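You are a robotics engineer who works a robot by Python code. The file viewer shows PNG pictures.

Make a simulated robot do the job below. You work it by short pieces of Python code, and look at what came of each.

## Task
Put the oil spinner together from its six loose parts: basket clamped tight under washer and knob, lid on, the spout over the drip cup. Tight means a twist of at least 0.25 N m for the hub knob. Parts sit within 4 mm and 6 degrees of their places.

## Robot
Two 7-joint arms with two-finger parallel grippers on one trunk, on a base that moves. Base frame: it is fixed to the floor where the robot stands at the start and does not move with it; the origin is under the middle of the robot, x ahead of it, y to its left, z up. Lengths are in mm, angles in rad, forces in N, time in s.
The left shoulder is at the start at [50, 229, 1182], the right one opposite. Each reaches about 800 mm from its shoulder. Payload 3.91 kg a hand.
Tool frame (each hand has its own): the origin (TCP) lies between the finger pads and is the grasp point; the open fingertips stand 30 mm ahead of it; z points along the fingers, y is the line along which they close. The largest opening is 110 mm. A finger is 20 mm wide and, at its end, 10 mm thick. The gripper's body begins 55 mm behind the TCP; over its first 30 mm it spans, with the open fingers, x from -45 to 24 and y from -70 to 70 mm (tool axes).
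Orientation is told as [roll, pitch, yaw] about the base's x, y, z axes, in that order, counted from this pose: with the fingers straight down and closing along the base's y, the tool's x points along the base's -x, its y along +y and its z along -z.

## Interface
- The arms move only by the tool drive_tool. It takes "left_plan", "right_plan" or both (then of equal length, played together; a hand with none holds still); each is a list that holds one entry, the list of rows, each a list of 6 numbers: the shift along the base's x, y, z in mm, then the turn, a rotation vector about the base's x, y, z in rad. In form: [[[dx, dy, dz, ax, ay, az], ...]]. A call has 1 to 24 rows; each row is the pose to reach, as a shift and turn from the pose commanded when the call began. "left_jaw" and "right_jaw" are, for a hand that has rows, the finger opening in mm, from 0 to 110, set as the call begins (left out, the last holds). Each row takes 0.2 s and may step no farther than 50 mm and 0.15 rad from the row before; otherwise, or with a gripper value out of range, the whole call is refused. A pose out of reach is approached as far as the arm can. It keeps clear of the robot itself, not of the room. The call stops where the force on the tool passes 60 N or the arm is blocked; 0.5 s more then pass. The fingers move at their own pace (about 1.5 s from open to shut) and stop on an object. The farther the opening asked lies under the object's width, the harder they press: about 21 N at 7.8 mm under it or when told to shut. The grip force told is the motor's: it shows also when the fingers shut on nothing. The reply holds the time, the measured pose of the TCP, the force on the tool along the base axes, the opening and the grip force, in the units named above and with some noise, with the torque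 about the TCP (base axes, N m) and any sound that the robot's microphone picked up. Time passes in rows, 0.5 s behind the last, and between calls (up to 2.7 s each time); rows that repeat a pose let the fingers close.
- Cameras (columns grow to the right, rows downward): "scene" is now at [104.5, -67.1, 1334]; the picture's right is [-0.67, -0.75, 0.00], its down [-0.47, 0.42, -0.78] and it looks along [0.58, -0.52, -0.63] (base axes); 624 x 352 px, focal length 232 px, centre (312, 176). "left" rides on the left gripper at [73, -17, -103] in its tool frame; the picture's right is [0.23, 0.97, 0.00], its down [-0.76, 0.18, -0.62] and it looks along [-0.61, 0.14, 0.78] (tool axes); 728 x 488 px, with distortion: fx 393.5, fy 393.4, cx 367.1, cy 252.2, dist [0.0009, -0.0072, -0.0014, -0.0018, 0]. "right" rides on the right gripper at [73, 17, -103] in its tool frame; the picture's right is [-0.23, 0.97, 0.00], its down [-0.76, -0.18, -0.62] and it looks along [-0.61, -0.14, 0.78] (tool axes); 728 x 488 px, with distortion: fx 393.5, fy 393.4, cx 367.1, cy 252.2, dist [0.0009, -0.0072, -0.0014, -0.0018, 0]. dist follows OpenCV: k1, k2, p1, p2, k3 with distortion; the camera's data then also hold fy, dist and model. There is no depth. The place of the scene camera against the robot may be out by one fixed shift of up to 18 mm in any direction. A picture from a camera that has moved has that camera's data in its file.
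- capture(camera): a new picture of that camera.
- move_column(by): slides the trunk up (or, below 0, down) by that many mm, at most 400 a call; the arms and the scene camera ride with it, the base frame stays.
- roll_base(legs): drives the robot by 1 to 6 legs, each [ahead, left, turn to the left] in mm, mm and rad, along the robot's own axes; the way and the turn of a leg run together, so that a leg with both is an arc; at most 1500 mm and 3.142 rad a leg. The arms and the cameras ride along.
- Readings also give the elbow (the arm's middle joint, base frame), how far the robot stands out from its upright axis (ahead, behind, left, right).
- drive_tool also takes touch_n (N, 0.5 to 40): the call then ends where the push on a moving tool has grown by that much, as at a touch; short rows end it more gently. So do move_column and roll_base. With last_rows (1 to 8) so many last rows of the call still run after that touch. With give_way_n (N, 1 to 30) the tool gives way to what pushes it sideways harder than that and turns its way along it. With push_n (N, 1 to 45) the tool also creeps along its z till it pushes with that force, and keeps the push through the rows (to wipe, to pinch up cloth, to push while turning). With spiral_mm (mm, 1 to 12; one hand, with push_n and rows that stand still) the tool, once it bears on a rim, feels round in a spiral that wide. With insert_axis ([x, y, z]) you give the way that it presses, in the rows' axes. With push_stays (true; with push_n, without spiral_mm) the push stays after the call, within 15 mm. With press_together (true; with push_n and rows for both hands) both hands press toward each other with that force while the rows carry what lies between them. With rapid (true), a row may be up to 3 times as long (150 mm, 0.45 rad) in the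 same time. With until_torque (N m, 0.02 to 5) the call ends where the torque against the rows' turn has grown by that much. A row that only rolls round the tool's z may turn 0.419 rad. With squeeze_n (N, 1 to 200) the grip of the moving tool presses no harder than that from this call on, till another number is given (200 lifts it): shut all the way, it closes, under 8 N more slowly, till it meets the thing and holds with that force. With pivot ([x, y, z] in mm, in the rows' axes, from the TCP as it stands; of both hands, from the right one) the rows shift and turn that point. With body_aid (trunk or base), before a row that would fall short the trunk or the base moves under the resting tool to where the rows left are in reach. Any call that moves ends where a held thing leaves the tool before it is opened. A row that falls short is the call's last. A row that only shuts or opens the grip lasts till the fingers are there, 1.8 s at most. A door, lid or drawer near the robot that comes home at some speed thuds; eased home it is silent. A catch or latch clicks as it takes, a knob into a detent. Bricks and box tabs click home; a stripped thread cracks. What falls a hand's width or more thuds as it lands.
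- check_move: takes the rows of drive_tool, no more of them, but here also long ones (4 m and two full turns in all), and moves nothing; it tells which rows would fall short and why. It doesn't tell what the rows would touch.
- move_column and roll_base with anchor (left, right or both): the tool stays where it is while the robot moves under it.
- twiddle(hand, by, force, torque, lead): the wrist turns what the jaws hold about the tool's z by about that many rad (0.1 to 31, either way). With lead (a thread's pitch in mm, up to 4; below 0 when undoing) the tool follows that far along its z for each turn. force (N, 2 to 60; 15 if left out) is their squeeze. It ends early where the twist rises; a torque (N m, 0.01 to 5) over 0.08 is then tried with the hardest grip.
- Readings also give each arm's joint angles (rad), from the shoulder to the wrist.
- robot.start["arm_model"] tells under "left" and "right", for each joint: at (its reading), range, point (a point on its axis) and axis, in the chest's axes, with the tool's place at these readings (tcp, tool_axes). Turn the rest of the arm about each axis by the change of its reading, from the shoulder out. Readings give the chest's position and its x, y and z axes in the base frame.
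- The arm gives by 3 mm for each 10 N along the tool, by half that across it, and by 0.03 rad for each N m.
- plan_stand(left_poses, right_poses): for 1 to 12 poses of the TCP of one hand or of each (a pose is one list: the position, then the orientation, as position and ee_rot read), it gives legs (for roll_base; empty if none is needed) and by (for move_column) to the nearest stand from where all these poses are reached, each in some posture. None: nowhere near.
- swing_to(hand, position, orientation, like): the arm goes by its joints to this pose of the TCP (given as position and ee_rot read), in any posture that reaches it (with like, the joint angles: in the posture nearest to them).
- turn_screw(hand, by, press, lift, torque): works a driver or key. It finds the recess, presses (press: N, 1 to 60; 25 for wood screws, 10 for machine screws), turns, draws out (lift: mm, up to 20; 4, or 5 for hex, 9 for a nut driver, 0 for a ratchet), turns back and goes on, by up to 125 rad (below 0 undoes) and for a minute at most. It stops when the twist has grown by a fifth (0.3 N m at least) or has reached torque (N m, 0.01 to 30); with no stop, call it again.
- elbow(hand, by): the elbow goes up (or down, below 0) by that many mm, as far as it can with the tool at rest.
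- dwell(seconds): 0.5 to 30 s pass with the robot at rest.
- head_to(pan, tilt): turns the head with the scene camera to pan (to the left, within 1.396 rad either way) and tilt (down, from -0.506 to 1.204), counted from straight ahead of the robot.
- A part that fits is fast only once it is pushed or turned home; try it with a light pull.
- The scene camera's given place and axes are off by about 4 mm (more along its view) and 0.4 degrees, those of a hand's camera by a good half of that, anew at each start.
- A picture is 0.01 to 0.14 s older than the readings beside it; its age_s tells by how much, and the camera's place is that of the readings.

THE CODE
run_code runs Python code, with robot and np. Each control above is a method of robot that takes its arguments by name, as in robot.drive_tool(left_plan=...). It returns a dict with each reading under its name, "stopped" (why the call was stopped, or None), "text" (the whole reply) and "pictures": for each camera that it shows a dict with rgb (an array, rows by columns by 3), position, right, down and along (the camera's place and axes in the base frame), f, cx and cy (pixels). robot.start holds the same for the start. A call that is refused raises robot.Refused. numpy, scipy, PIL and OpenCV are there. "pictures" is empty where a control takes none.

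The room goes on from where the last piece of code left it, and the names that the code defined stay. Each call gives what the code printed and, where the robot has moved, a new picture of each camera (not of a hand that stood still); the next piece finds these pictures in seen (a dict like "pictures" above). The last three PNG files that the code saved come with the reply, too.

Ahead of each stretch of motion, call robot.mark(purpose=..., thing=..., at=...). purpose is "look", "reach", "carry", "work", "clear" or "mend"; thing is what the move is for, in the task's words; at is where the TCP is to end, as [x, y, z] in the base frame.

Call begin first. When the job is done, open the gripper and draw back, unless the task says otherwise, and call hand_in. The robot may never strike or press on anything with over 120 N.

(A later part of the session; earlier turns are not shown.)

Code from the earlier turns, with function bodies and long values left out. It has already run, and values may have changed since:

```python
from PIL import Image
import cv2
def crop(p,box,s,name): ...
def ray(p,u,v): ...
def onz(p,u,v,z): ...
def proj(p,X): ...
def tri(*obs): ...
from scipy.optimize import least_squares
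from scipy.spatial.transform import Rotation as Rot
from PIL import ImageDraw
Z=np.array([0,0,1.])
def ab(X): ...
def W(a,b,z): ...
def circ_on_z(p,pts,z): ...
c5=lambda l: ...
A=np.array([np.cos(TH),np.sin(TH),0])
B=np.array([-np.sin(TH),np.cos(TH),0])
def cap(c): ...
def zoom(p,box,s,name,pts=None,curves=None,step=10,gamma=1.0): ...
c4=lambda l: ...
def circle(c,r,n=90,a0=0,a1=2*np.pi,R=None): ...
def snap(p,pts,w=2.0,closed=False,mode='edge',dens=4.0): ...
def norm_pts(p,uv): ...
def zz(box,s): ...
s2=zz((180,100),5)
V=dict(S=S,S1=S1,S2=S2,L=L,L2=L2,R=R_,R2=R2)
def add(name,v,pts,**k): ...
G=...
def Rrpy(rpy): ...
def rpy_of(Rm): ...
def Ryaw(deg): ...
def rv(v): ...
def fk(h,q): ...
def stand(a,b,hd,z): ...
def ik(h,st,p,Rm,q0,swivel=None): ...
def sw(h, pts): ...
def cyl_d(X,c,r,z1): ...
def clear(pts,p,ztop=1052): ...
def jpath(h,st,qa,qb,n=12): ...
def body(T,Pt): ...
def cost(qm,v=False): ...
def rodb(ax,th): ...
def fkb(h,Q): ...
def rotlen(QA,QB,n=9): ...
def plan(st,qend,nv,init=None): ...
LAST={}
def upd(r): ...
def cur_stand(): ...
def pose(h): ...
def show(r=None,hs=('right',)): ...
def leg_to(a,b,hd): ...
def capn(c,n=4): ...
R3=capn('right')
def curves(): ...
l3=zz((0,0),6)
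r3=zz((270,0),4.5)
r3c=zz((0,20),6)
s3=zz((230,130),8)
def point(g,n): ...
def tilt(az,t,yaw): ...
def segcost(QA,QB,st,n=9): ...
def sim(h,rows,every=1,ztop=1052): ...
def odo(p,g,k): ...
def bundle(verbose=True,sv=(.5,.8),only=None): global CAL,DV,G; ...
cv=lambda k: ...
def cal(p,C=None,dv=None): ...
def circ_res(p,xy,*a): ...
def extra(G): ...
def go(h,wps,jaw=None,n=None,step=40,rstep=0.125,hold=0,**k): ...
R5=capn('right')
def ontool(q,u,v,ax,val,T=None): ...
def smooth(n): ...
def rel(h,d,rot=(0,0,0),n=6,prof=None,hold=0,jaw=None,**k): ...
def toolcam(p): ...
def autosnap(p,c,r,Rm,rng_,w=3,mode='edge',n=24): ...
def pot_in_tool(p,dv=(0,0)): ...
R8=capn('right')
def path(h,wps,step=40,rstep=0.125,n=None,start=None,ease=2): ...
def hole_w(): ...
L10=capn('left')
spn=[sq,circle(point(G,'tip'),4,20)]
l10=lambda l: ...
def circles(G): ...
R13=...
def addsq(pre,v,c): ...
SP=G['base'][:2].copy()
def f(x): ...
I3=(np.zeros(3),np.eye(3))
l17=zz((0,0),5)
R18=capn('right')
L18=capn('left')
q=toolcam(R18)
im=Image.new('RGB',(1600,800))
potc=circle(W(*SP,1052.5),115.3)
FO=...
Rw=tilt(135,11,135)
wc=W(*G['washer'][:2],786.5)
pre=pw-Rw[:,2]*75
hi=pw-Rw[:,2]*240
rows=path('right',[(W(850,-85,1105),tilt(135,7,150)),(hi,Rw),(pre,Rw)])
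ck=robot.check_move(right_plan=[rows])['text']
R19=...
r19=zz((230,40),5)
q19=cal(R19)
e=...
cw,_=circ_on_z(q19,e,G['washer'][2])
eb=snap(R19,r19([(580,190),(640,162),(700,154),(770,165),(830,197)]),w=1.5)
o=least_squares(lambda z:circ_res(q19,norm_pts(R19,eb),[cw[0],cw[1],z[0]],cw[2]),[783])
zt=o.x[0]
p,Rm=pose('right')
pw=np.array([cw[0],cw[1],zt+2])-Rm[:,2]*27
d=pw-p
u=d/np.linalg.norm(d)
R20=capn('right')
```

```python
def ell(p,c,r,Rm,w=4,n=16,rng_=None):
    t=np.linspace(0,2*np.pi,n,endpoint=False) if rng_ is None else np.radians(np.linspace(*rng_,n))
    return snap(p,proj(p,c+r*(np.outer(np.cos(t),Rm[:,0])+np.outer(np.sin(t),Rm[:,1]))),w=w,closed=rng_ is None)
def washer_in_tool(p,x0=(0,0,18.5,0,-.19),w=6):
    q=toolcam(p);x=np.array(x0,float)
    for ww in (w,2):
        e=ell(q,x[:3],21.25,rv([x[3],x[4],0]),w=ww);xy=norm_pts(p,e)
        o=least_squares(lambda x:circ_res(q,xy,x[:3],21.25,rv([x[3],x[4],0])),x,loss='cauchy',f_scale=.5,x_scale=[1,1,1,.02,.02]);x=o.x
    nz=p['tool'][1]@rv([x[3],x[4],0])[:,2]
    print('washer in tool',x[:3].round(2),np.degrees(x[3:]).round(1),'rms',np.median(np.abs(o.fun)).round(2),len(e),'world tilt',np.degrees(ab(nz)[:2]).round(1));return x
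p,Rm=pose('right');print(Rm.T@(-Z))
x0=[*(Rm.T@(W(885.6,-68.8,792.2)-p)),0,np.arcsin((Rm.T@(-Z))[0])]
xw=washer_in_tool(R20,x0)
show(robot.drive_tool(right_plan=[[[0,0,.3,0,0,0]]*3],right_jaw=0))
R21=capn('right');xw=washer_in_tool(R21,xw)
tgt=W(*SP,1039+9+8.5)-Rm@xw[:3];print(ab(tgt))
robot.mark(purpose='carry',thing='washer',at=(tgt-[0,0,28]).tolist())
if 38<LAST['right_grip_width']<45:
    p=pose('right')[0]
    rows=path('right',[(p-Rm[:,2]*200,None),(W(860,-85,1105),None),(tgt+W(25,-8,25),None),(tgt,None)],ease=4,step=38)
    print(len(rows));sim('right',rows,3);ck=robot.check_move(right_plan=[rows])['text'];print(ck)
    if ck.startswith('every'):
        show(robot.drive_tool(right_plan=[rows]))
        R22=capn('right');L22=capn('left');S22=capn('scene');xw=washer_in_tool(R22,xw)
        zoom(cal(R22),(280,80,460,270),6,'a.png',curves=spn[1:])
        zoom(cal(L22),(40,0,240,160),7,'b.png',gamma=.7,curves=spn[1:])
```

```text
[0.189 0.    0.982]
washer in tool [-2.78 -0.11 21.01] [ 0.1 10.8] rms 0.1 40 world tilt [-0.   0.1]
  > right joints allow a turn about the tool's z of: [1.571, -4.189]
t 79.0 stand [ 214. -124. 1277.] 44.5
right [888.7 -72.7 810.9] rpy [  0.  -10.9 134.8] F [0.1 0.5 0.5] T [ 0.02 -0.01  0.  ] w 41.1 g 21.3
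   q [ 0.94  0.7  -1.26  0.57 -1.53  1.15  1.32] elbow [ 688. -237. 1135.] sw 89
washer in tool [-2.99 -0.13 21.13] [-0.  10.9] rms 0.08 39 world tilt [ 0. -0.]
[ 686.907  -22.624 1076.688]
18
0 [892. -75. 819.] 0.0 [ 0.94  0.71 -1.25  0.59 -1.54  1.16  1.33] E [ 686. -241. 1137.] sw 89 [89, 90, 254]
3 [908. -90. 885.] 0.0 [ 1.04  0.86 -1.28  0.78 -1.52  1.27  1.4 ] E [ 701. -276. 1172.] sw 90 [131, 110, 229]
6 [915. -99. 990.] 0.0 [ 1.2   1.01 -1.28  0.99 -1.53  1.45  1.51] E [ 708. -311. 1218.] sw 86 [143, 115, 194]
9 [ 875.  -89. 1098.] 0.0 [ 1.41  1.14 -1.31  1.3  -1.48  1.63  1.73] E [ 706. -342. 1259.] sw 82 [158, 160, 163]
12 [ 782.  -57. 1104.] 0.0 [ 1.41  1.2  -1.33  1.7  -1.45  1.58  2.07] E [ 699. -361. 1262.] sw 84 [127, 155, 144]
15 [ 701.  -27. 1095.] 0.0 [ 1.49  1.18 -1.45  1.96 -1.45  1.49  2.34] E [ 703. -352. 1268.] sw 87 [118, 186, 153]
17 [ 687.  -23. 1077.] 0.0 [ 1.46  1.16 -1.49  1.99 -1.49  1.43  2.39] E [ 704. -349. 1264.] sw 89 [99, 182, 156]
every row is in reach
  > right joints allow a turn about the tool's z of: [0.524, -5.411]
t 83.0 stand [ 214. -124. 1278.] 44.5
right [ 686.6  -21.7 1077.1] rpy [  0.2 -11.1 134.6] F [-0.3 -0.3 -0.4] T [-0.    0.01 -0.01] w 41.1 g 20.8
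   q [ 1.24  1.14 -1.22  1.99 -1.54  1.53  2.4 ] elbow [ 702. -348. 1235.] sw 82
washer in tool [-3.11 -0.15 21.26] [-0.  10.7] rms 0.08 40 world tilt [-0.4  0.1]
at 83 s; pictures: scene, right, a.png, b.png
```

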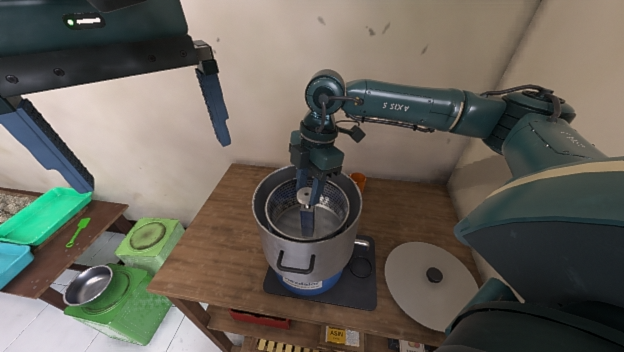

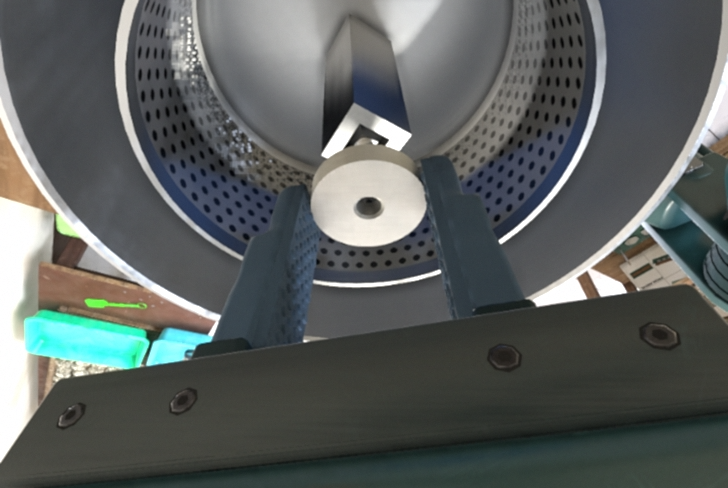

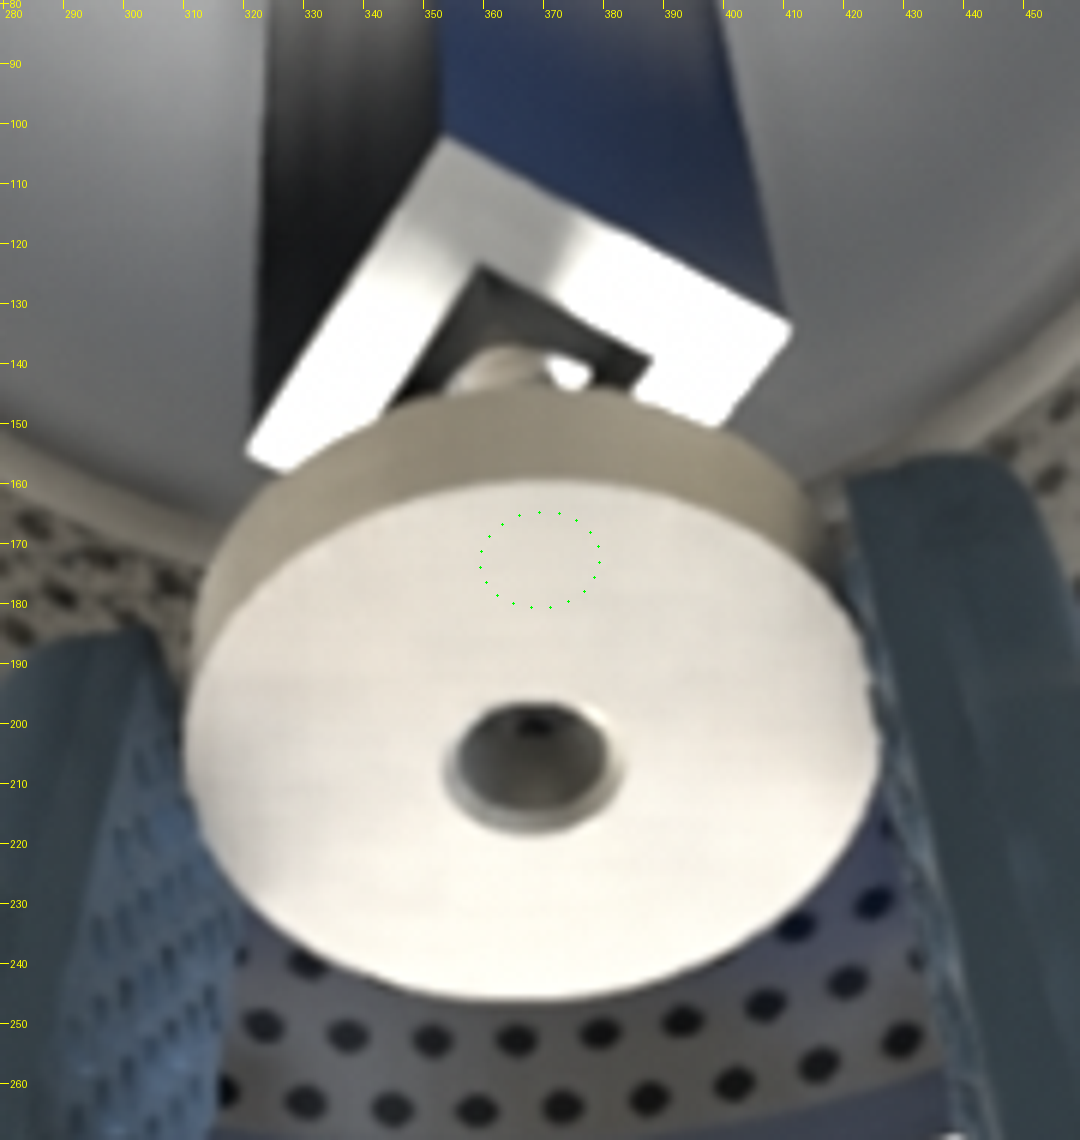

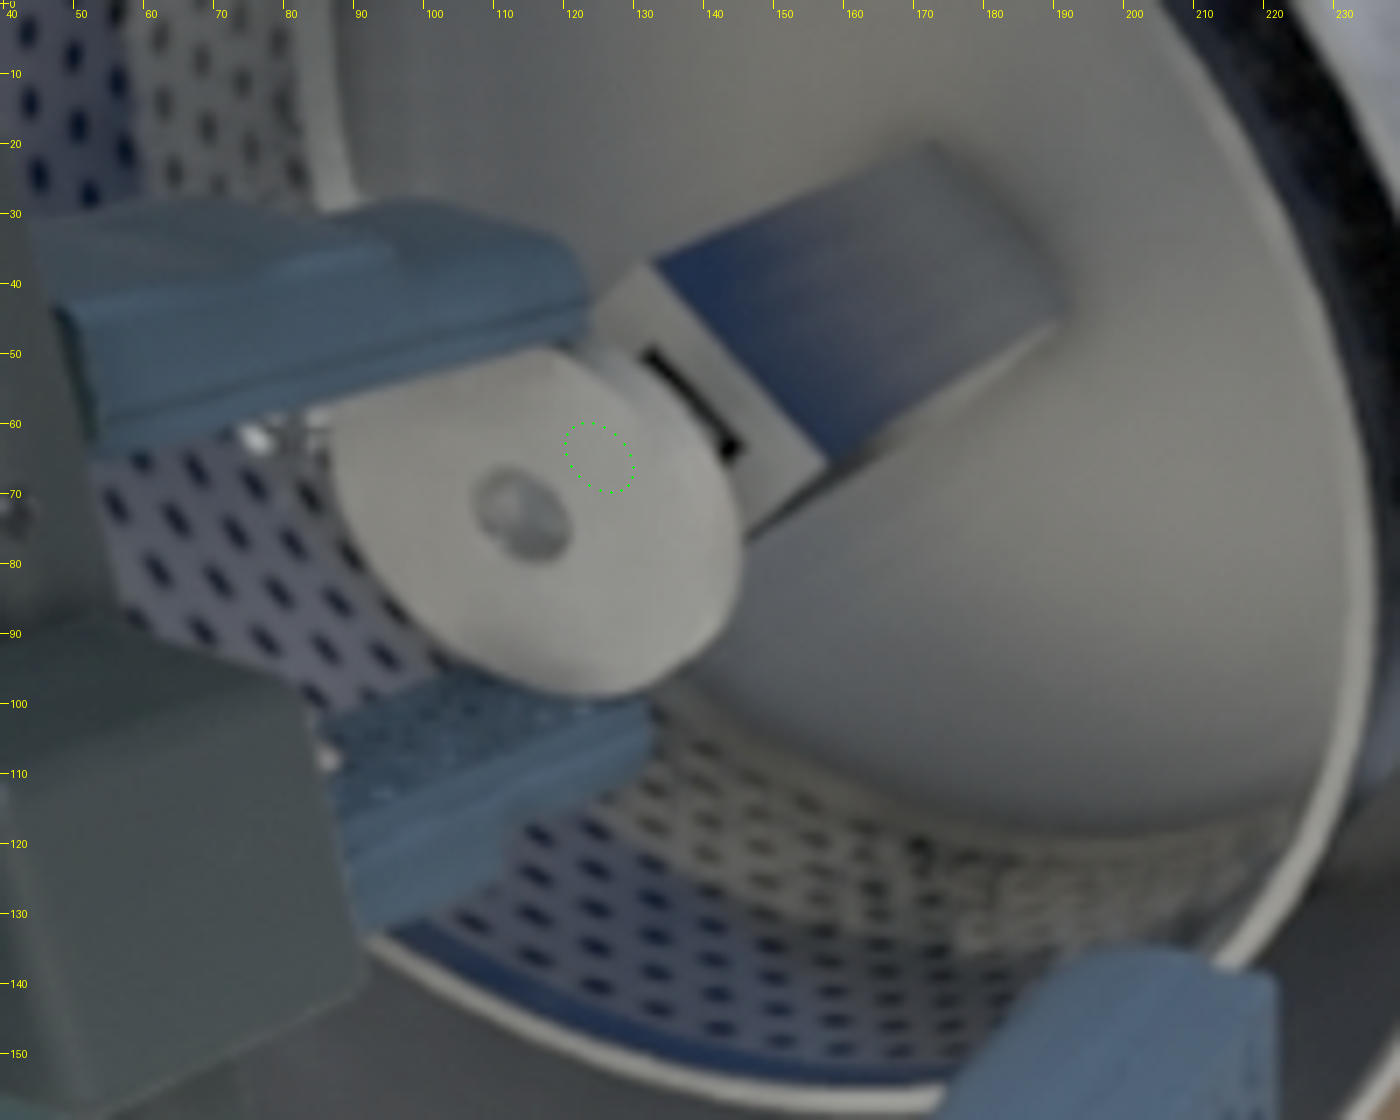

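```python
qr=cal(R22);ql=cv('L10');r22=zz((280,80),6);l22=zz((40,0),7)
sh=cv2.phaseCorrelate(L10['rgb'][0:130,330:700,1].astype(np.float32),L22['rgb'][0:130,330:700,1].astype(np.float32));print(sh)
sh0=cv2.phaseCorrelate(L10['rgb'][0:130,330:700,1].astype(np.float32),L10['rgb'][0:130,330:700,1].astype(np.float32));print(sh0)
eR=norm_pts(R22,ell(toolcam(R22),xw[:3],21.25,rv([xw[3],xw[4],0]),w=2))
eL=norm_pts(L22,np.vstack([snap(L22,l22([(331,430),(338,500),(372,575),(430,640),(510,685),(600,699),(680,675),(728,622),(743,555)]),w=1.5,dens=3)]))
hR=r22([(443,133),(794,327),(245,453)]);hiR=r22([(479,262),(654,358)]);hL=l22([(646,259),(830,464)]);hL19=l17([(662,185),(793,331),(691,420),(559,281)])
def sqp(c,s,ph): return np.array([W(c[0]+s/2**.5*np.cos(t),c[1]+s/2**.5*np.sin(t),c[2]) for t in np.radians(ph+225+90*np.arange(4))])
def near(q,X,us):
    pr=proj(q,X);return np.concatenate([pr[np.linalg.norm(pr-u,axis=1).argmin()]-u for u in us])
def f(x):
    wv=x[:3];hc=x[3:6];q2=dict(qr);q2['position']=qr['position']+W(*x[7:10])
    return np.concatenate([circ_res(q2,eR,W(*wv),21.25)/.3*.4,circ_res(ql,eL,W(*wv),21.25)/.3*.4,(proj(ql,W(*wv))[0]-l22([(521,515)])[0])/.4,
      near(q2,sqp(hc,28.4,x[6]),hR)/.5,near(q2,sqp(hc,15.2,x[6]),hiR)/.5,near(ql,sqp(hc,28.4,x[6]),hL+hL19)/.5,x[7:10]/1.5])
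o=least_squares(f,[*SP,1056,*SP,1020,0,0,0,0]);C=np.linalg.inv(o.jac.T@o.jac)
print(o.x.round(2),'cost',o.cost);D=np.zeros((3,10));D[:,3:6]=np.eye(3);D[:,:3]=-np.eye(3)
print('hub - washer',D@o.x,'+-',np.sqrt(np.diag(D@C@D.T)))
q2=dict(qr);q2['position']=qr['position']+W(*o.x[7:10])
print('stud by right, base near edge',ab(onz(q2,365,137.2,o.x[5]-.5)),' stud tip by left',ab(onz(ql,*l17([(627,334)])[0],o.x[5]+19.2)))
zoom(q2,(335,110,400,160),16,'a.png',curves=[circle(W(*o.x[3:6]),3.9,30),sqp(o.x[3:6],8,o.x[6])])
```

```text
((0.5904308254971795, 0.4228153821457994), 1.0001290710449218)
((0.4999999999999716, 0.4999999999999858), 0.9999999999956395)
[ 680.94  -16.68 1059.74  681.07  -17.88 1021.59    0.03   -2.71    1.32
    0.89] cost 47.614047506353636
hub - washer [  0.13   -1.202 -38.151] +- [0.125 0.129 0.237]
stud by right, base near edge [ 682.799  -20.779 1021.092]  stud tip by left [ 681.026  -17.617 1040.792]
at 83 s; pictures: a.png
```

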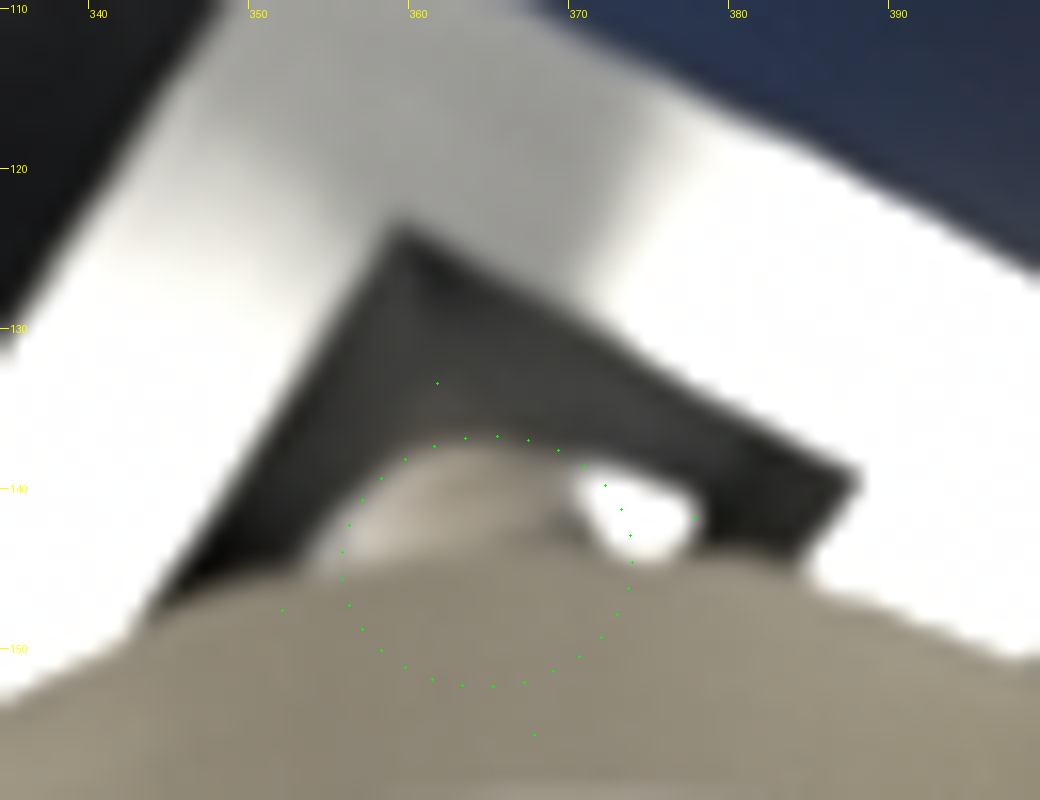

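```python
rows=[[*W(0.1*t,-1.1*t,-z),0,0,0] for t,z in zip([1]*9,[4,9,12,15,20,25,29,31.5,34])]
show(robot.drive_tool(right_plan=[rows],touch_n=5))
R23=capn('right');L23=capn('left');xw2=washer_in_tool(R23,xw)
im=Image.new('RGB',(1700,900));im.paste(zoom(R23,(280,90,460,270),5,None),(0,0));im.paste(zoom(L23,(80,0,194,128),7,None,gamma=.7),(900,0));im.save('a.png')
```

```text
> right joints allow a turn about the tool's z of: [0.524, -5.236]
  > stopped in row 9 (right hand): the force on the tool changed by as much as was asked; the commanded pose now lies on the row's line, as far along as the tool got
STOPPED stopped in row 9 (right hand): the force on the tool changed by as much as was asked; the commanded pose now lies on the row's line, as far along as the tool got
t 85.3 stand [ 214. -124. 1277.] 44.5
right [ 686.7  -24.1 1048.5] rpy [  0.1 -11.2 134.8] F [-1.8  1.3  0.5] T [ 0.09  0.02 -0.01] w 41.1 g 20.9
   q [ 1.18  1.14 -1.25  1.99 -1.59  1.47  2.38] elbow [ 698. -348. 1229.] sw 84
washer in tool [-3.08 -0.14 21.15] [ 0.1 11. ] rms 0.08 40 world tilt [-0.1  0.1]
at 85 s; pictures: scene, right, a.png
```

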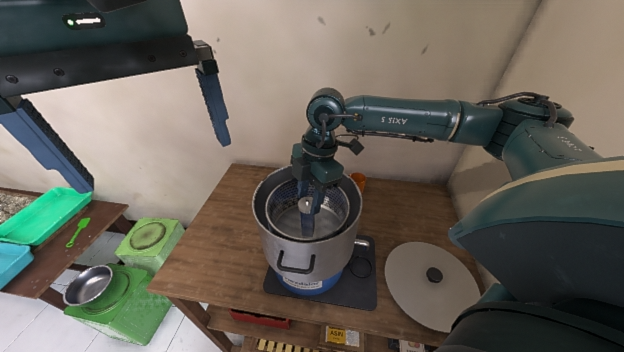

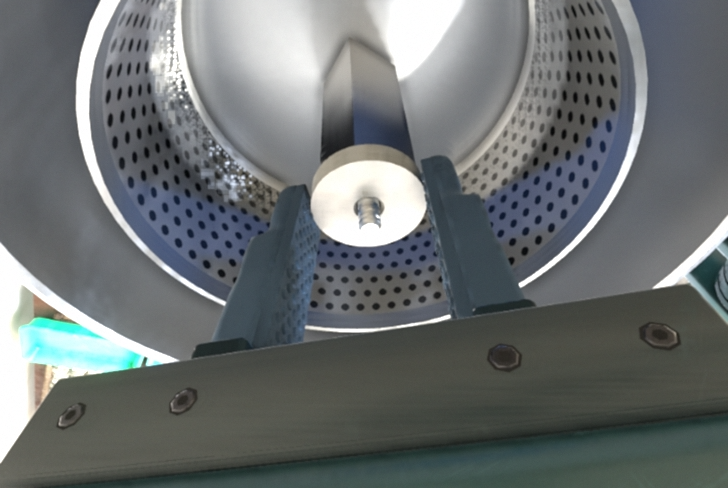

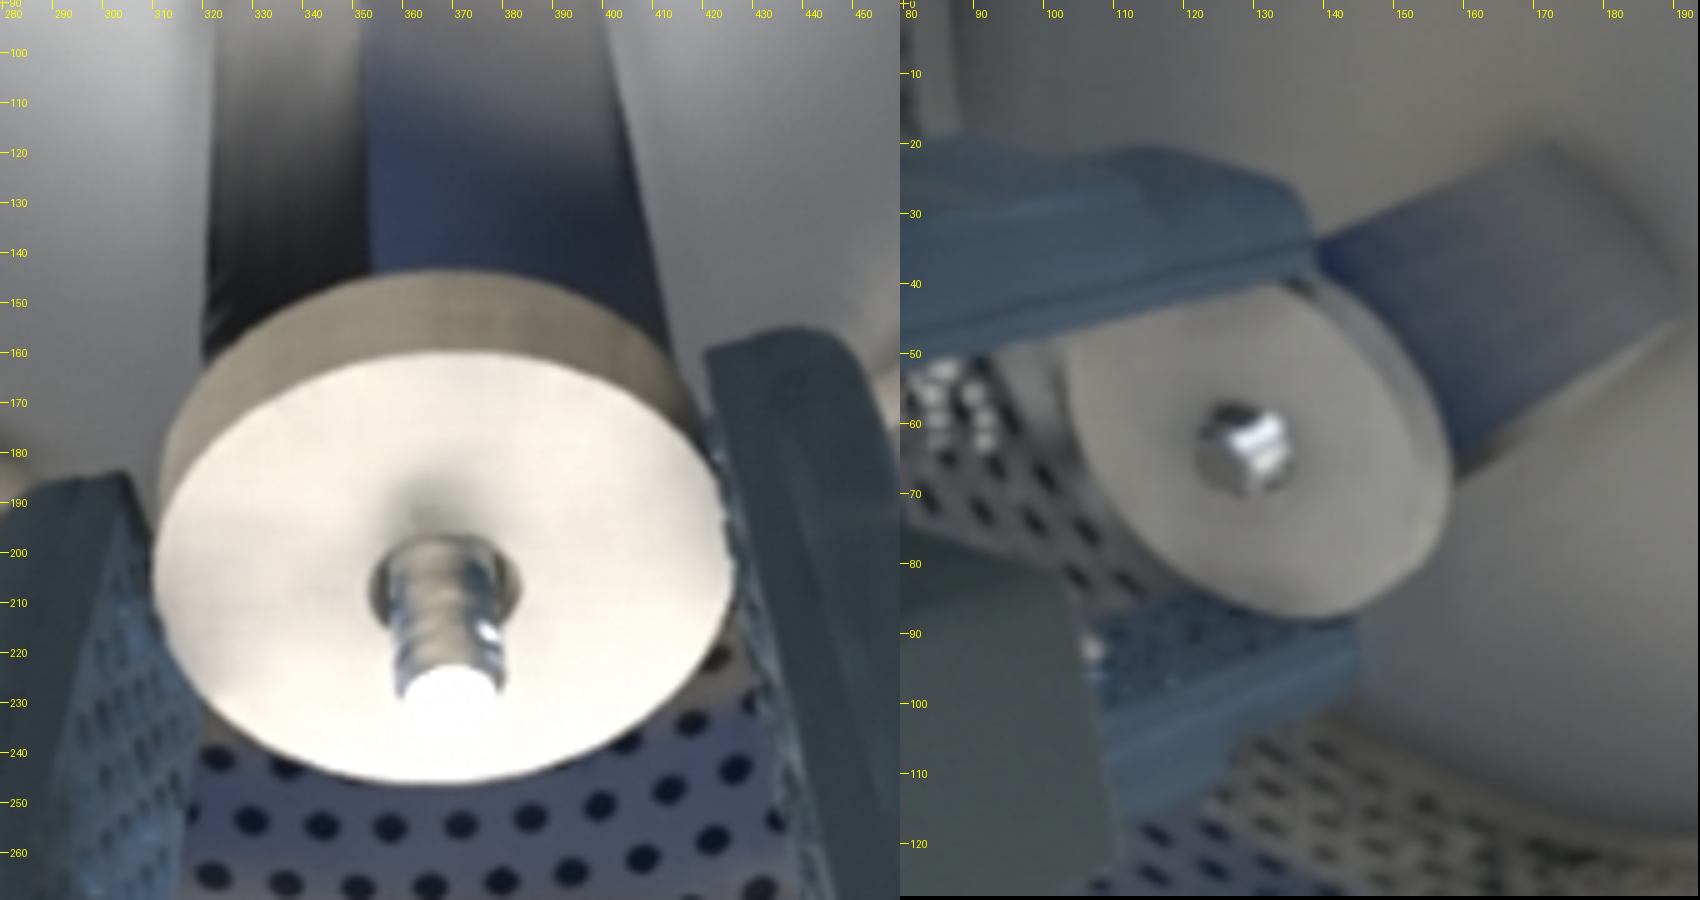

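```python
def rect(p,c,half,z,s=8):
    g=np.arange(-half,half,1/s);bb,aa=np.meshgrid(-g,-g)
    X=np.outer(aa.ravel()+c[0],A)+np.outer(bb.ravel()+c[1],B)+z*Z
    uv=proj(p,X).reshape(len(g),len(g),2).astype(np.float32)
    return cv2.remap(p['rgb'],uv[...,0],uv[...,1],cv2.INTER_CUBIC)
kn=G['knob'];print(kn)
ims=[rect(cv('R13'),kn,32,kn[2]),rect(cv('R3'),kn,32,kn[2]),rect(cal(R20),kn,32,kn[2])]
im=Image.fromarray(np.hstack(ims));d=ImageDraw.Draw(im)
for i in range(3): d.line([(256+512*i,0),(256+512*i,512)],fill='lime');d.ellipse([256+512*i-160,96,256+512*i+160,416],outline='lime')
d.line([(0,256),(1536,256)],fill='lime');im.save('a.png')
im=Image.new('RGB',(1600,800));im.paste(zoom(R13,(0,0,133,160),5,None),(0,0))
cupc=[circle(W(987,-147,862),27,30),circle(W(987,-147,784),24,30)]
im.paste(zoom(cv('S2'),(345,135,385,195),12,None,curves=cupc),(670,0));im.paste(zoom(cv('R3'),(170,135,260,235),5,None,curves=cupc),(1150,0));im.save('b.png')
```

```text
[ 903.071 -143.449  804.141]
at 85 s; pictures: a.png, b.png
```

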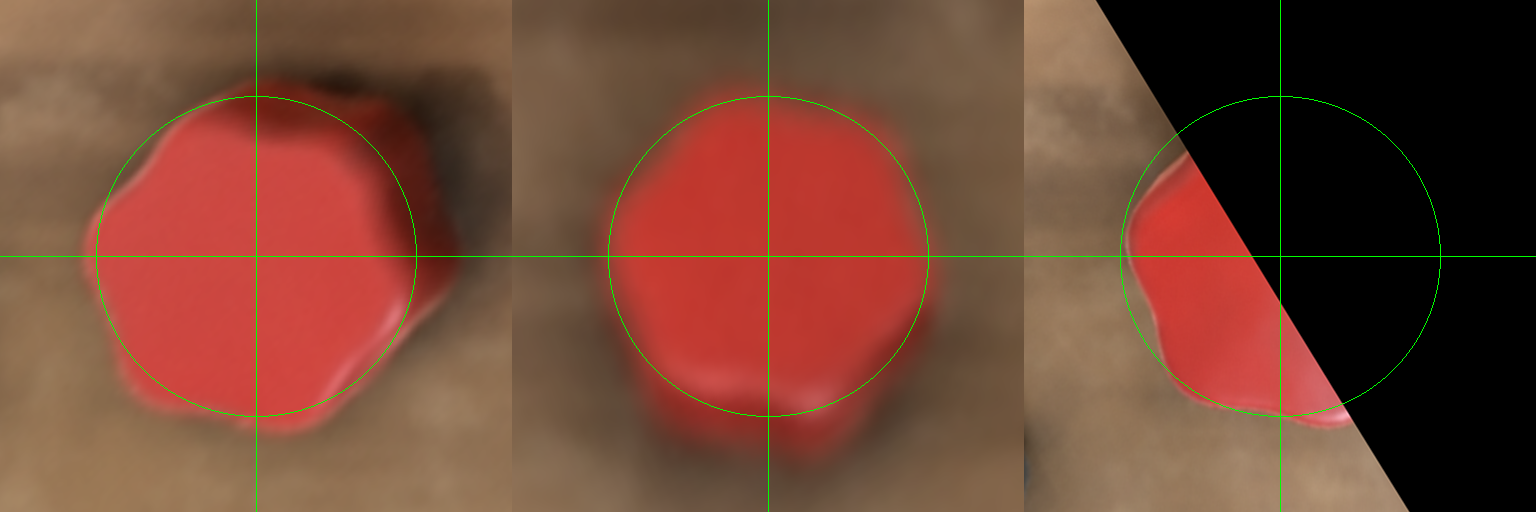

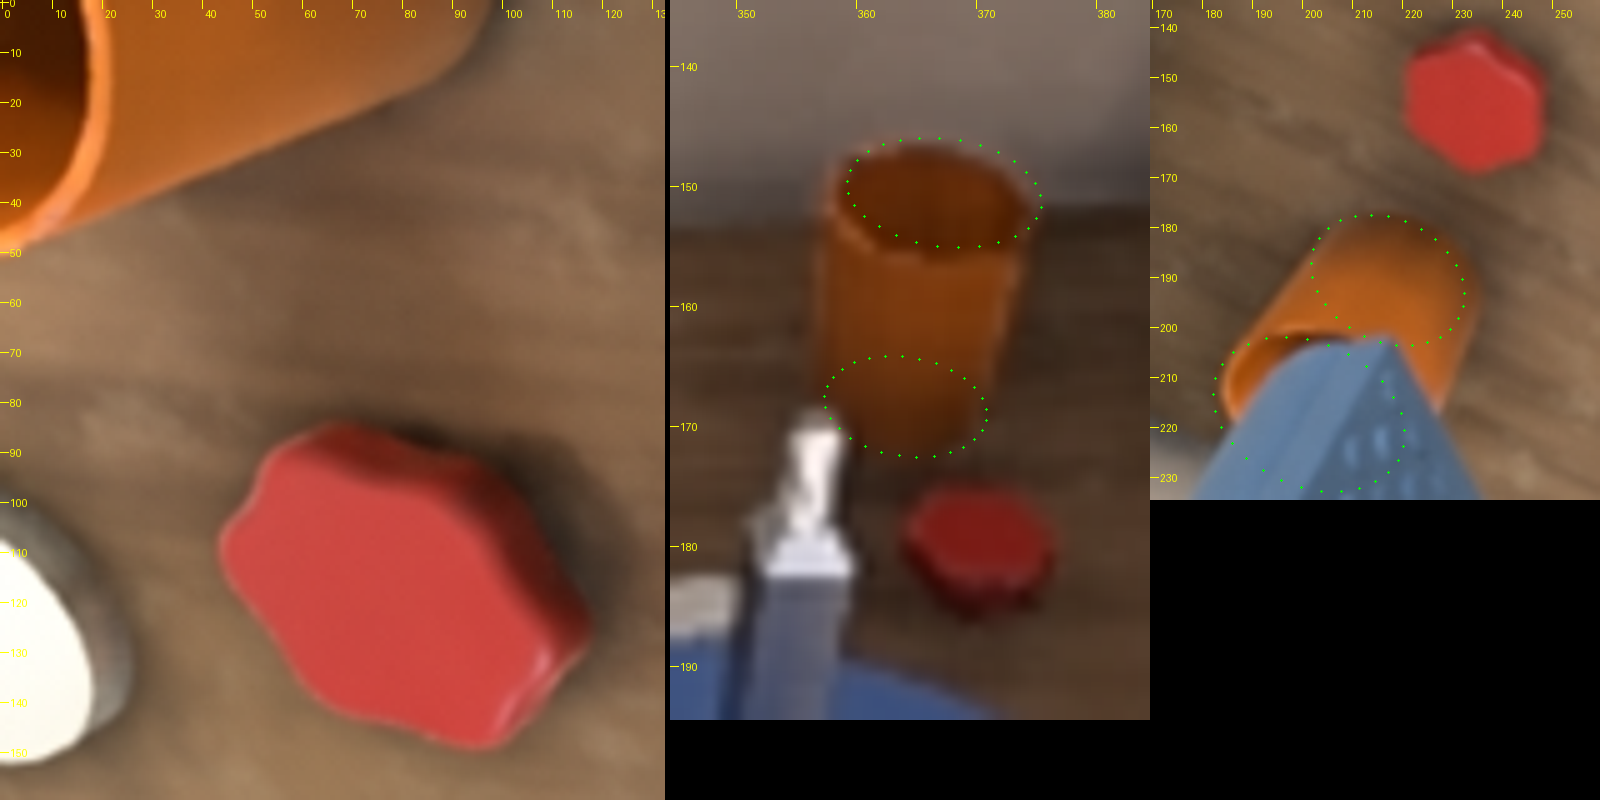

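```python
robot.mark(purpose='clear',thing='washer',at=W(692,-28,1105).tolist())
show(robot.drive_tool(right_plan=[[[*W(z*.1,-z*.1,z),0,0,0] for z in (0,0,8,32,57)]],right_jaw=60))
robot.mark(purpose='reach',thing='hub knob',at=W(903,-143,820).tolist())
rows=path('right',[(W(850,-115,1102),tilt(135,4,138)),(W(903,-143,1010),Ryaw(139)),(W(903,-143.5,880),None)])
sim('right',rows,4);ck=robot.check_move(right_plan=[rows])['text'];print(ck)
if ck.startswith('every'):
    show(robot.drive_tool(right_plan=[rows]))
    R24=capn('right');L24=capn('left');V.update(R24=R24)
    im=Image.new('RGB',(1700,900));im.paste(zoom(R24,(280,50,460,230),5,None,gamma=.7),(0,0));im.paste(zoom(L24,(80,0,194,128),7,None,gamma=.7),(900,0));im.save('a.png')
```

```text
> right joints allow a turn about the tool's z of: [0.524, -5.236]
t 87.2 stand [ 214. -124. 1278.] 44.5
right [ 693.   -29.  1105.6] rpy [  0.2 -11.2 134.7] F [ 0.8 -0.3  0.2] T [-0.01 -0.03  0.01] w 59.9 g 0.1
   q [ 1.28  1.16 -1.17  1.98 -1.49  1.6   2.38] elbow [ 702. -353. 1244.] sw 80
0 [ 707.  -37. 1106.] 0.0 [ 1.28  1.18 -1.17  1.95 -1.49  1.61  2.33] E [ 700. -357. 1246.] sw 81 [128, 190, 148]
4 [ 833. -106. 1103.] 0.0 [ 1.35  1.25 -1.24  1.59 -1.55  1.66  1.86] E [ 693. -375. 1258.] sw 82 [142, 161, 130]
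8 [ 903. -143.  995.] 0.0 [ 1.22  1.18 -1.36  1.28 -1.67  1.42  1.59] E [ 698. -357. 1234.] sw 91 [139, 124, 148]
12 [ 903. -143.  880.] 0.0 [ 1.05  1.04 -1.45  1.06 -1.64  1.15  1.52] E [ 698. -326. 1193.] sw 100 [135, 117, 179]
every row is in reach
  > right joints allow a turn about the tool's z of: [1.396, -4.538]
t 90.2 stand [ 214. -124. 1279.] 44.5
right [ 903.4 -144.   878.9] rpy [ -0.1   0.2 139.3] F [0.3 0.3 0.1] T [-0.01 -0.02 -0.01] w 59.9 g 0.0
   q [ 0.97  1.03 -1.31  1.06 -1.72  1.19  1.51] elbow [ 694. -329. 1181.] sw 95
at 90 s; pictures: scene, right, a.png
```

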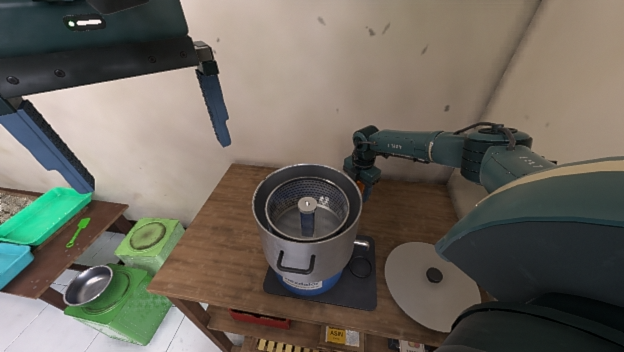

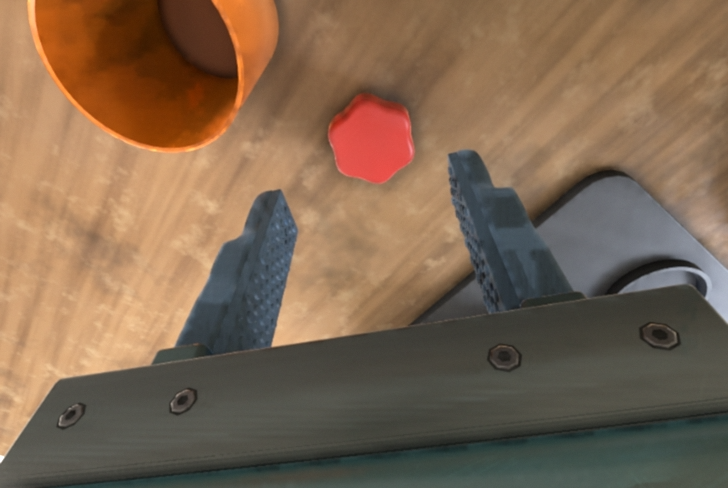

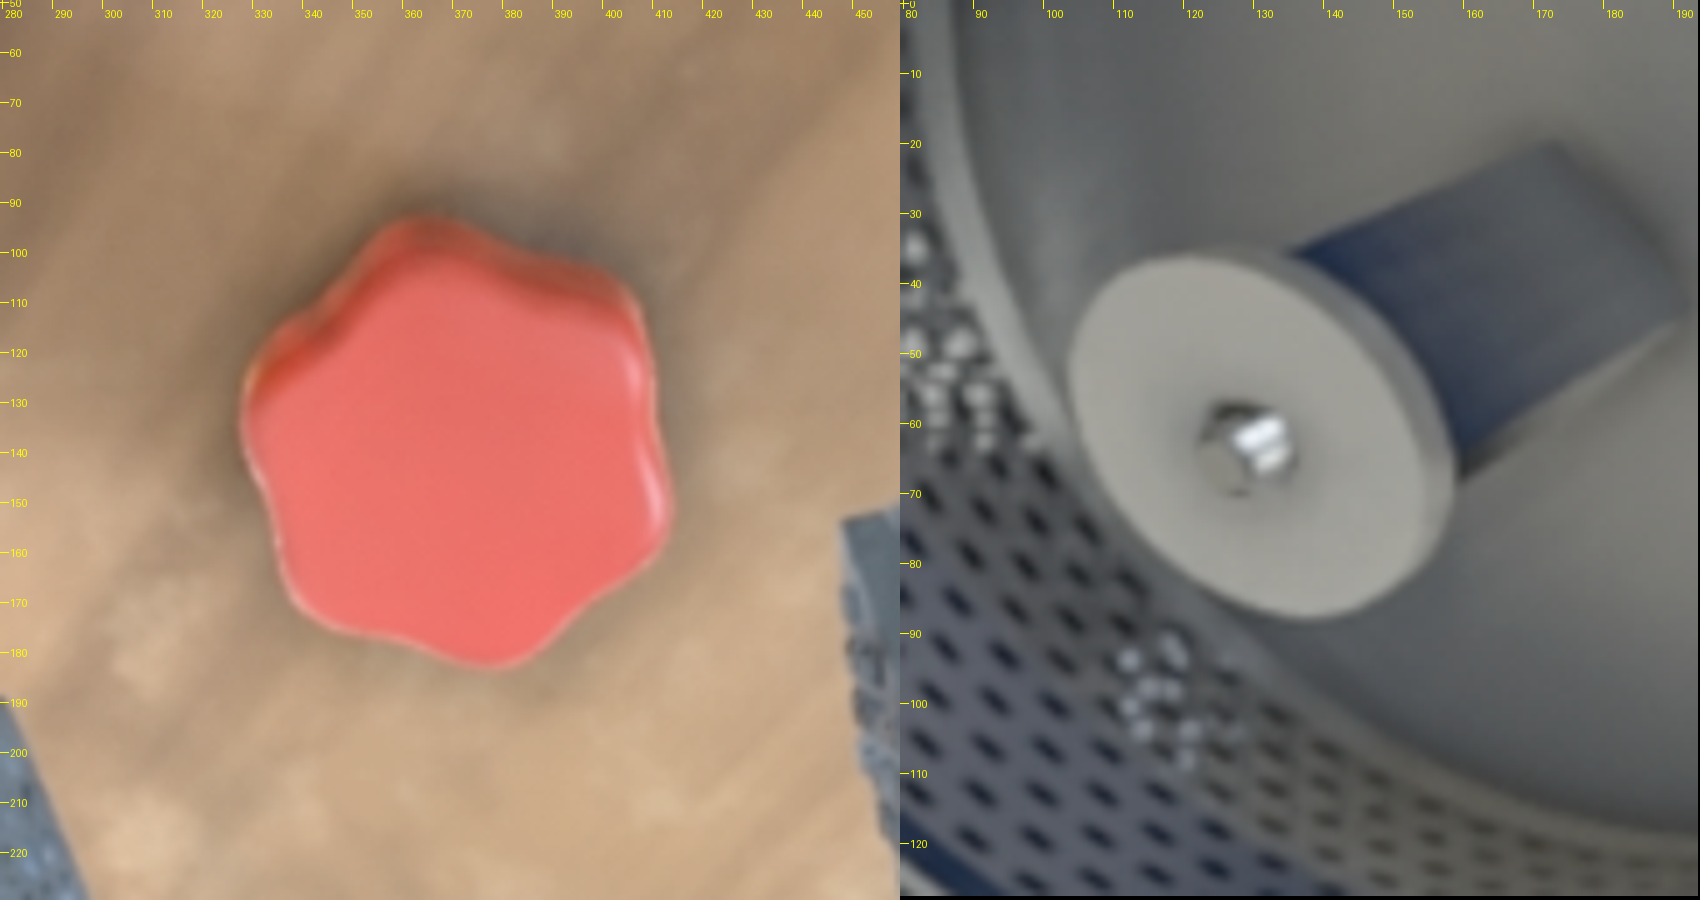

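```python
r24=zz((280,50),5);r13b=zz((0,0),5)
far24=snap(R24,r24([(242,430),(262,490),(277,550),(292,603),(330,630),(390,640),(440,660),(495,670),(545,648),(590,607),(635,578),(665,548)]),dens=3)
near24=snap(R24,r24([(255,355),(285,322),(325,295),(365,250),(400,220),(435,215),(480,230),(530,252),(590,264),(625,287)]),dens=3)
far13=snap(R13,r13b([(252,490),(225,525),(220,560),(240,600),(270,640),(300,690),(345,720),(400,728),(450,746),(490,748)]),dens=3)
near13=snap(R13,r13b([(315,428),(360,424),(420,445),(475,460),(515,495),(545,555),(580,600)]),dens=3)
far20=snap(R20,[(407,12),(410,36),(418,54),(437,65),(462,68),(480,74),(497,76),(515,69),(533,53),(553,37),(574,21),(585,6)],w=3)
def lob(q,e,c,z,r0,r1,ph):
    X=np.array([ab(onz(q,u,v,z)) for u,v in e])[:,:2]-c
    return np.hypot(*X.T)-r0-r1*np.cos(6*(np.arctan2(X[:,1],X[:,0])-np.radians(ph)))
qa,qb,qc=cal(R24),cv('R13'),cal(R20)
def f(x):
    c=x[:2];s=x[4:7]
    return np.concatenate([lob(qa,far24,c,x[2],*s)/.3,lob(qa,near24,c,x[3],*s)/.3,lob(qb,far13,c+x[7:9],x[2],*s)/.5,lob(qb,near13,c+x[7:9],x[3],*s)/.5,lob(qc,far20,c+x[9:11],x[2],*s)/.3,x[7:11]/.7])
o=least_squares(f,[902,-143,806,796,19,1.2,19,0,0,0,0],loss='soft_l1');KN=o.x;print(KN.round(2),o.cost)
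cupO=snap(R24,[(30,8),(37,48),(60,92),(100,130),(140,149),(172,153),(205,144)],w=2.5)
cupO2=snap(R13,r13b([(103,10),(110,70),(105,130),(85,185),(55,225)]),w=2)
cupI3=snap(R3,r3c([(1125,1195),(1107,1160),(1112,1125)]),w=1.5,dens=2)
o=least_squares(lambda x:np.concatenate([circ_res(qa,norm_pts(R24,cupO),W(*x[:3]),x[3]),circ_res(qb,norm_pts(R13,cupO2),W(*x[:3]),x[3]),circ_res(cv('R3'),norm_pts(R3,cupI3),W(*x[:3]),x[3])]),[985,-145,860,27],loss='soft_l1');CUP=o.x;print('cup',CUP,o.fun.std())
cupc=[circle(W(*CUP[:3]),CUP[3],40),circle(W(*CUP[:2],784),CUP[3]-2,40)]
im=Image.new('RGB',(1700,720));im.paste(zoom(qa,(0,0,300,180),4,None,curves=cupc,step=20),(0,0));im.paste(zoom(cv('R3'),(170,135,260,235),5,None,curves=cupc),(1200,0));im.save('a.png')
```

```text
[ 904.52 -145.88  810.63  801.22   19.25    1.15   18.74   -0.26   -1.04
    0.81   -0.18] 15.207897557500862
cup [ 986.329 -144.198  858.965   29.104] 0.866292177086009
at 90 s; pictures: a.png
```

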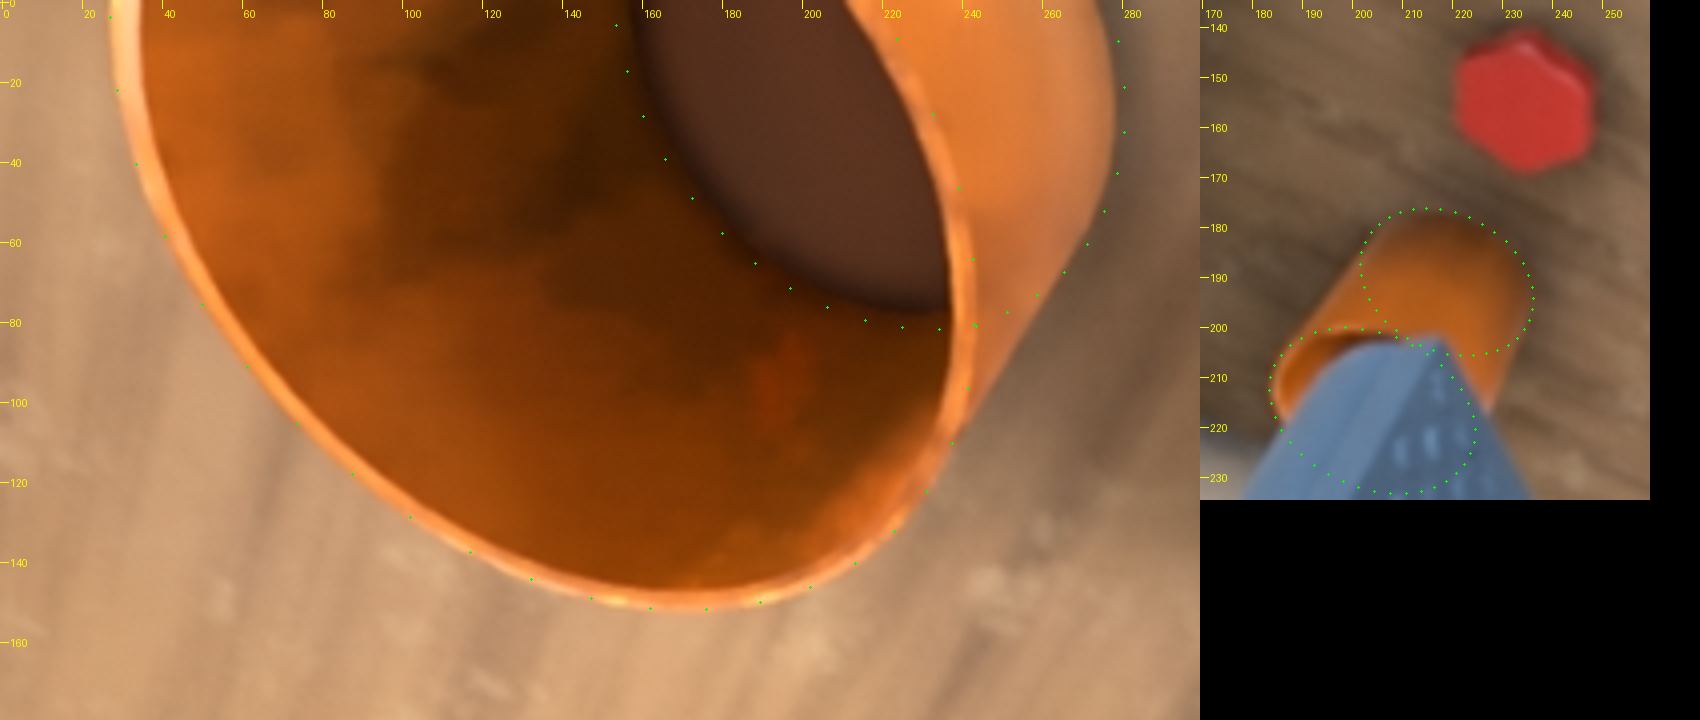

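```python
def to_tool(p,X):
    q=cal(p);t=toolcam(p);d=X-q['position']
    return t['position']+sum((d@q[k])*t[k] for k in('right','down','along'))
kt=to_tool(R24,W(*KN[:3]));print(kt);p,Rm=pose('right')
d=Rm@(kt-[-0.2,0,11.5])
robot.mark(purpose='reach',thing='hub knob',at=(p+d).tolist())
rot=Rot.from_matrix(Ryaw(138.8)@Rm.T).as_rotvec()*.7
show(robot.drive_tool(right_plan=[[[d[0]*t,d[1]*t,d[2]*s,*(rot*t)] for s,t in zip((.2,.55,.85,1),(.6,1,1,1))]]))
def knob_in_tool(p,x0,w=6):
    q=toolcam(p);x=np.array(x0,float)
    def outl(x,deg,dz):
        t=np.radians(deg);r=KN[4]+KN[5]*np.cos(6*(t-x[3]));return np.c_[x[0]+r*np.cos(t),x[1]+r*np.sin(t),np.full(len(t),x[2]+dz)]
    for ww in (w,2.5):
        E=[(snap(q,proj(q,outl(x,np.linspace(*rg_,16),dz)),w=ww,dens=3),dz) for rg_,dz in (((110,250),0),((-50,65),KN[2]-KN[3]))]
        def f(x):
            o=[]
            for e,dz in E:
                X=np.array([ontool(q,u,v,2,x[2]+dz,I3) for u,v in e])[:,:2]-x[:2];o.append(np.hypot(*X.T)-KN[4]-KN[5]*np.cos(6*(np.arctan2(X[:,1],X[:,0])-x[3])))
            return np.concatenate(o)
        o=least_squares(f,x,loss='cauchy',f_scale=.25);x=o.x
    print('knob in tool',x[:3].round(2),np.degrees(x[3]).round(1),'med',np.median(np.abs(o.fun)).round(2));return x
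R25=capn('right');xk=knob_in_tool(R25,[0,0,11.5,0])
print('expected z',pose('right')[0][2]-KN[2])
```

```text
[-0.002  2.191 69.598]
  > right joints allow a turn about the tool's z of: [1.571, -4.363]
t 91.3 stand [ 214. -124. 1279.] 44.5
right [ 900.8 -146.1  820.6] rpy [ -0.1   0.2 138.9] F [ 0.8 -0.5 -0.8] T [0.02 0.02 0.01] w 59.9 g 0.1
   q [ 0.88  0.92 -1.31  0.89 -1.7   1.08  1.44] elbow [ 689. -303. 1154.] sw 97
knob in tool [ 0.36 -1.56 13.97] -0.3 med 0.13
expected z 9.972500325152737
at 91 s; pictures: scene, right
```

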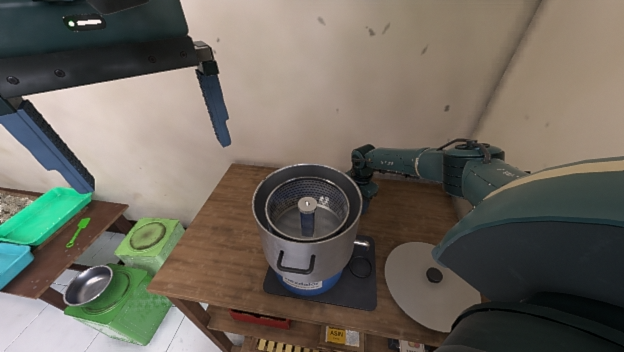

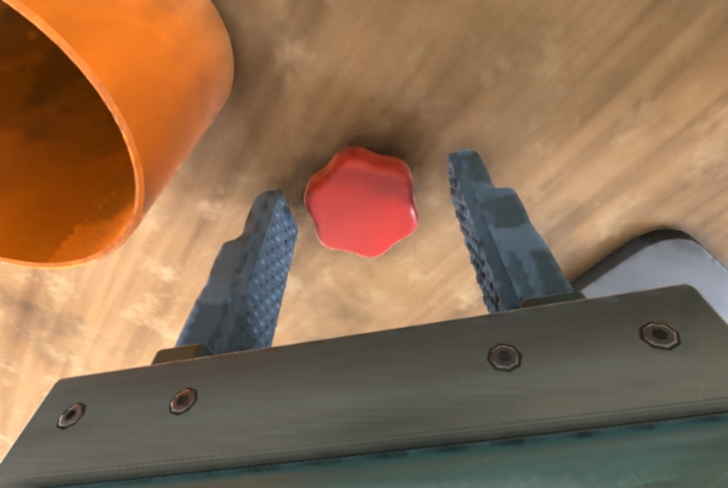

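```python
q=toolcam(R25)
def outl(x,deg,dz,k=None):
    k=KN[4:6] if k is None else k
    t=np.radians(deg);r=k[0]+k[1]*np.cos(6*(t-x[3]));return np.c_[x[0]+r*np.cos(t),x[1]+r*np.sin(t),np.full(len(t),x[2]+dz)]
far25=snap(q,proj(q,outl(xk,np.linspace(100,260,20),0)),w=2.5,dens=3);near25=snap(q,proj(q,outl(xk,np.linspace(-55,70,16),9.4)),w=2.5,dens=3)
def lobt(e,c,z,r0,r1,ph):
    X=np.array([ontool(q,u,v,2,z,I3) for u,v in e])[:,:2]-c;return (np.hypot(*X.T)-r0-r1*np.cos(6*(np.arctan2(X[:,1],X[:,0])-ph)))/.2
def f(x):
    return np.concatenate([lobt(far25,x[:2],x[2],x[4],x[5],x[6]),lobt(near25,x[:2],x[2]+x[3],x[4],x[5],x[6]),lobt(far24,x[7:9],x[2]+58.2,x[4],x[5],x[9]),lobt(near24,x[7:9],x[2]+58.2+x[10],x[4],x[5],x[9]),[(x[10]-x[3])/.5]])
o=least_squares(f,[0,0,12,9.4,19.2,1.15,0,0,2,0,9.4],loss='soft_l1');print(o.x.round(2),np.sqrt(np.diag(np.linalg.inv(o.jac.T@o.jac))).round(2),o.cost)
KN[4:6]=o.x[4:6];KN[3]=KN[2]-o.x[3];xk=np.r_[o.x[:3],o.x[6]]
zoom(q,(280,130,460,280),6,'a.png',pts=np.vstack([far25,near25]),curves=[outl(xk,np.arange(0,360,6),0)])
p,Rm=pose('right');d=Rm@[xk[0]+.2,xk[1]+.15,0];print(ab(d))
if np.linalg.norm(d)<4:
    show(robot.drive_tool(right_plan=[[[d[0],d[1],0,0,0,0]]*4],right_jaw=0))
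    R26=capn('right');xk=knob_in_tool(R26,[0,0,xk[2],0])
```

```text
[-1.39 -2.02 17.07  8.73 19.96  1.21 -0.01 -2.3   1.76  0.01  8.84] [0.83 0.21 1.27 0.45 0.18 0.03 0.01 0.53 0.11 0.   0.48] 40.46038930746647
[ 0.329  2.189 -0.002]
  > right joints allow a turn about the tool's z of: [1.571, -4.363]
t 92.4 stand [ 214. -124. 1279.] 44.5
right [ 900.8 -143.   819.7] rpy [ -0.1   0.2 138.9] F [-0.3  0.6  0.5] T [ 0.   -0.01  0.03] w 40.2 g 21.2
   q [ 0.89  0.91 -1.31  0.88 -1.7   1.08  1.44] elbow [ 690. -301. 1152.] sw 96
knob in tool [-0.8  -0.09 17.67] -0.2 med 0.06
at 92 s; pictures: scene, right, a.png
```

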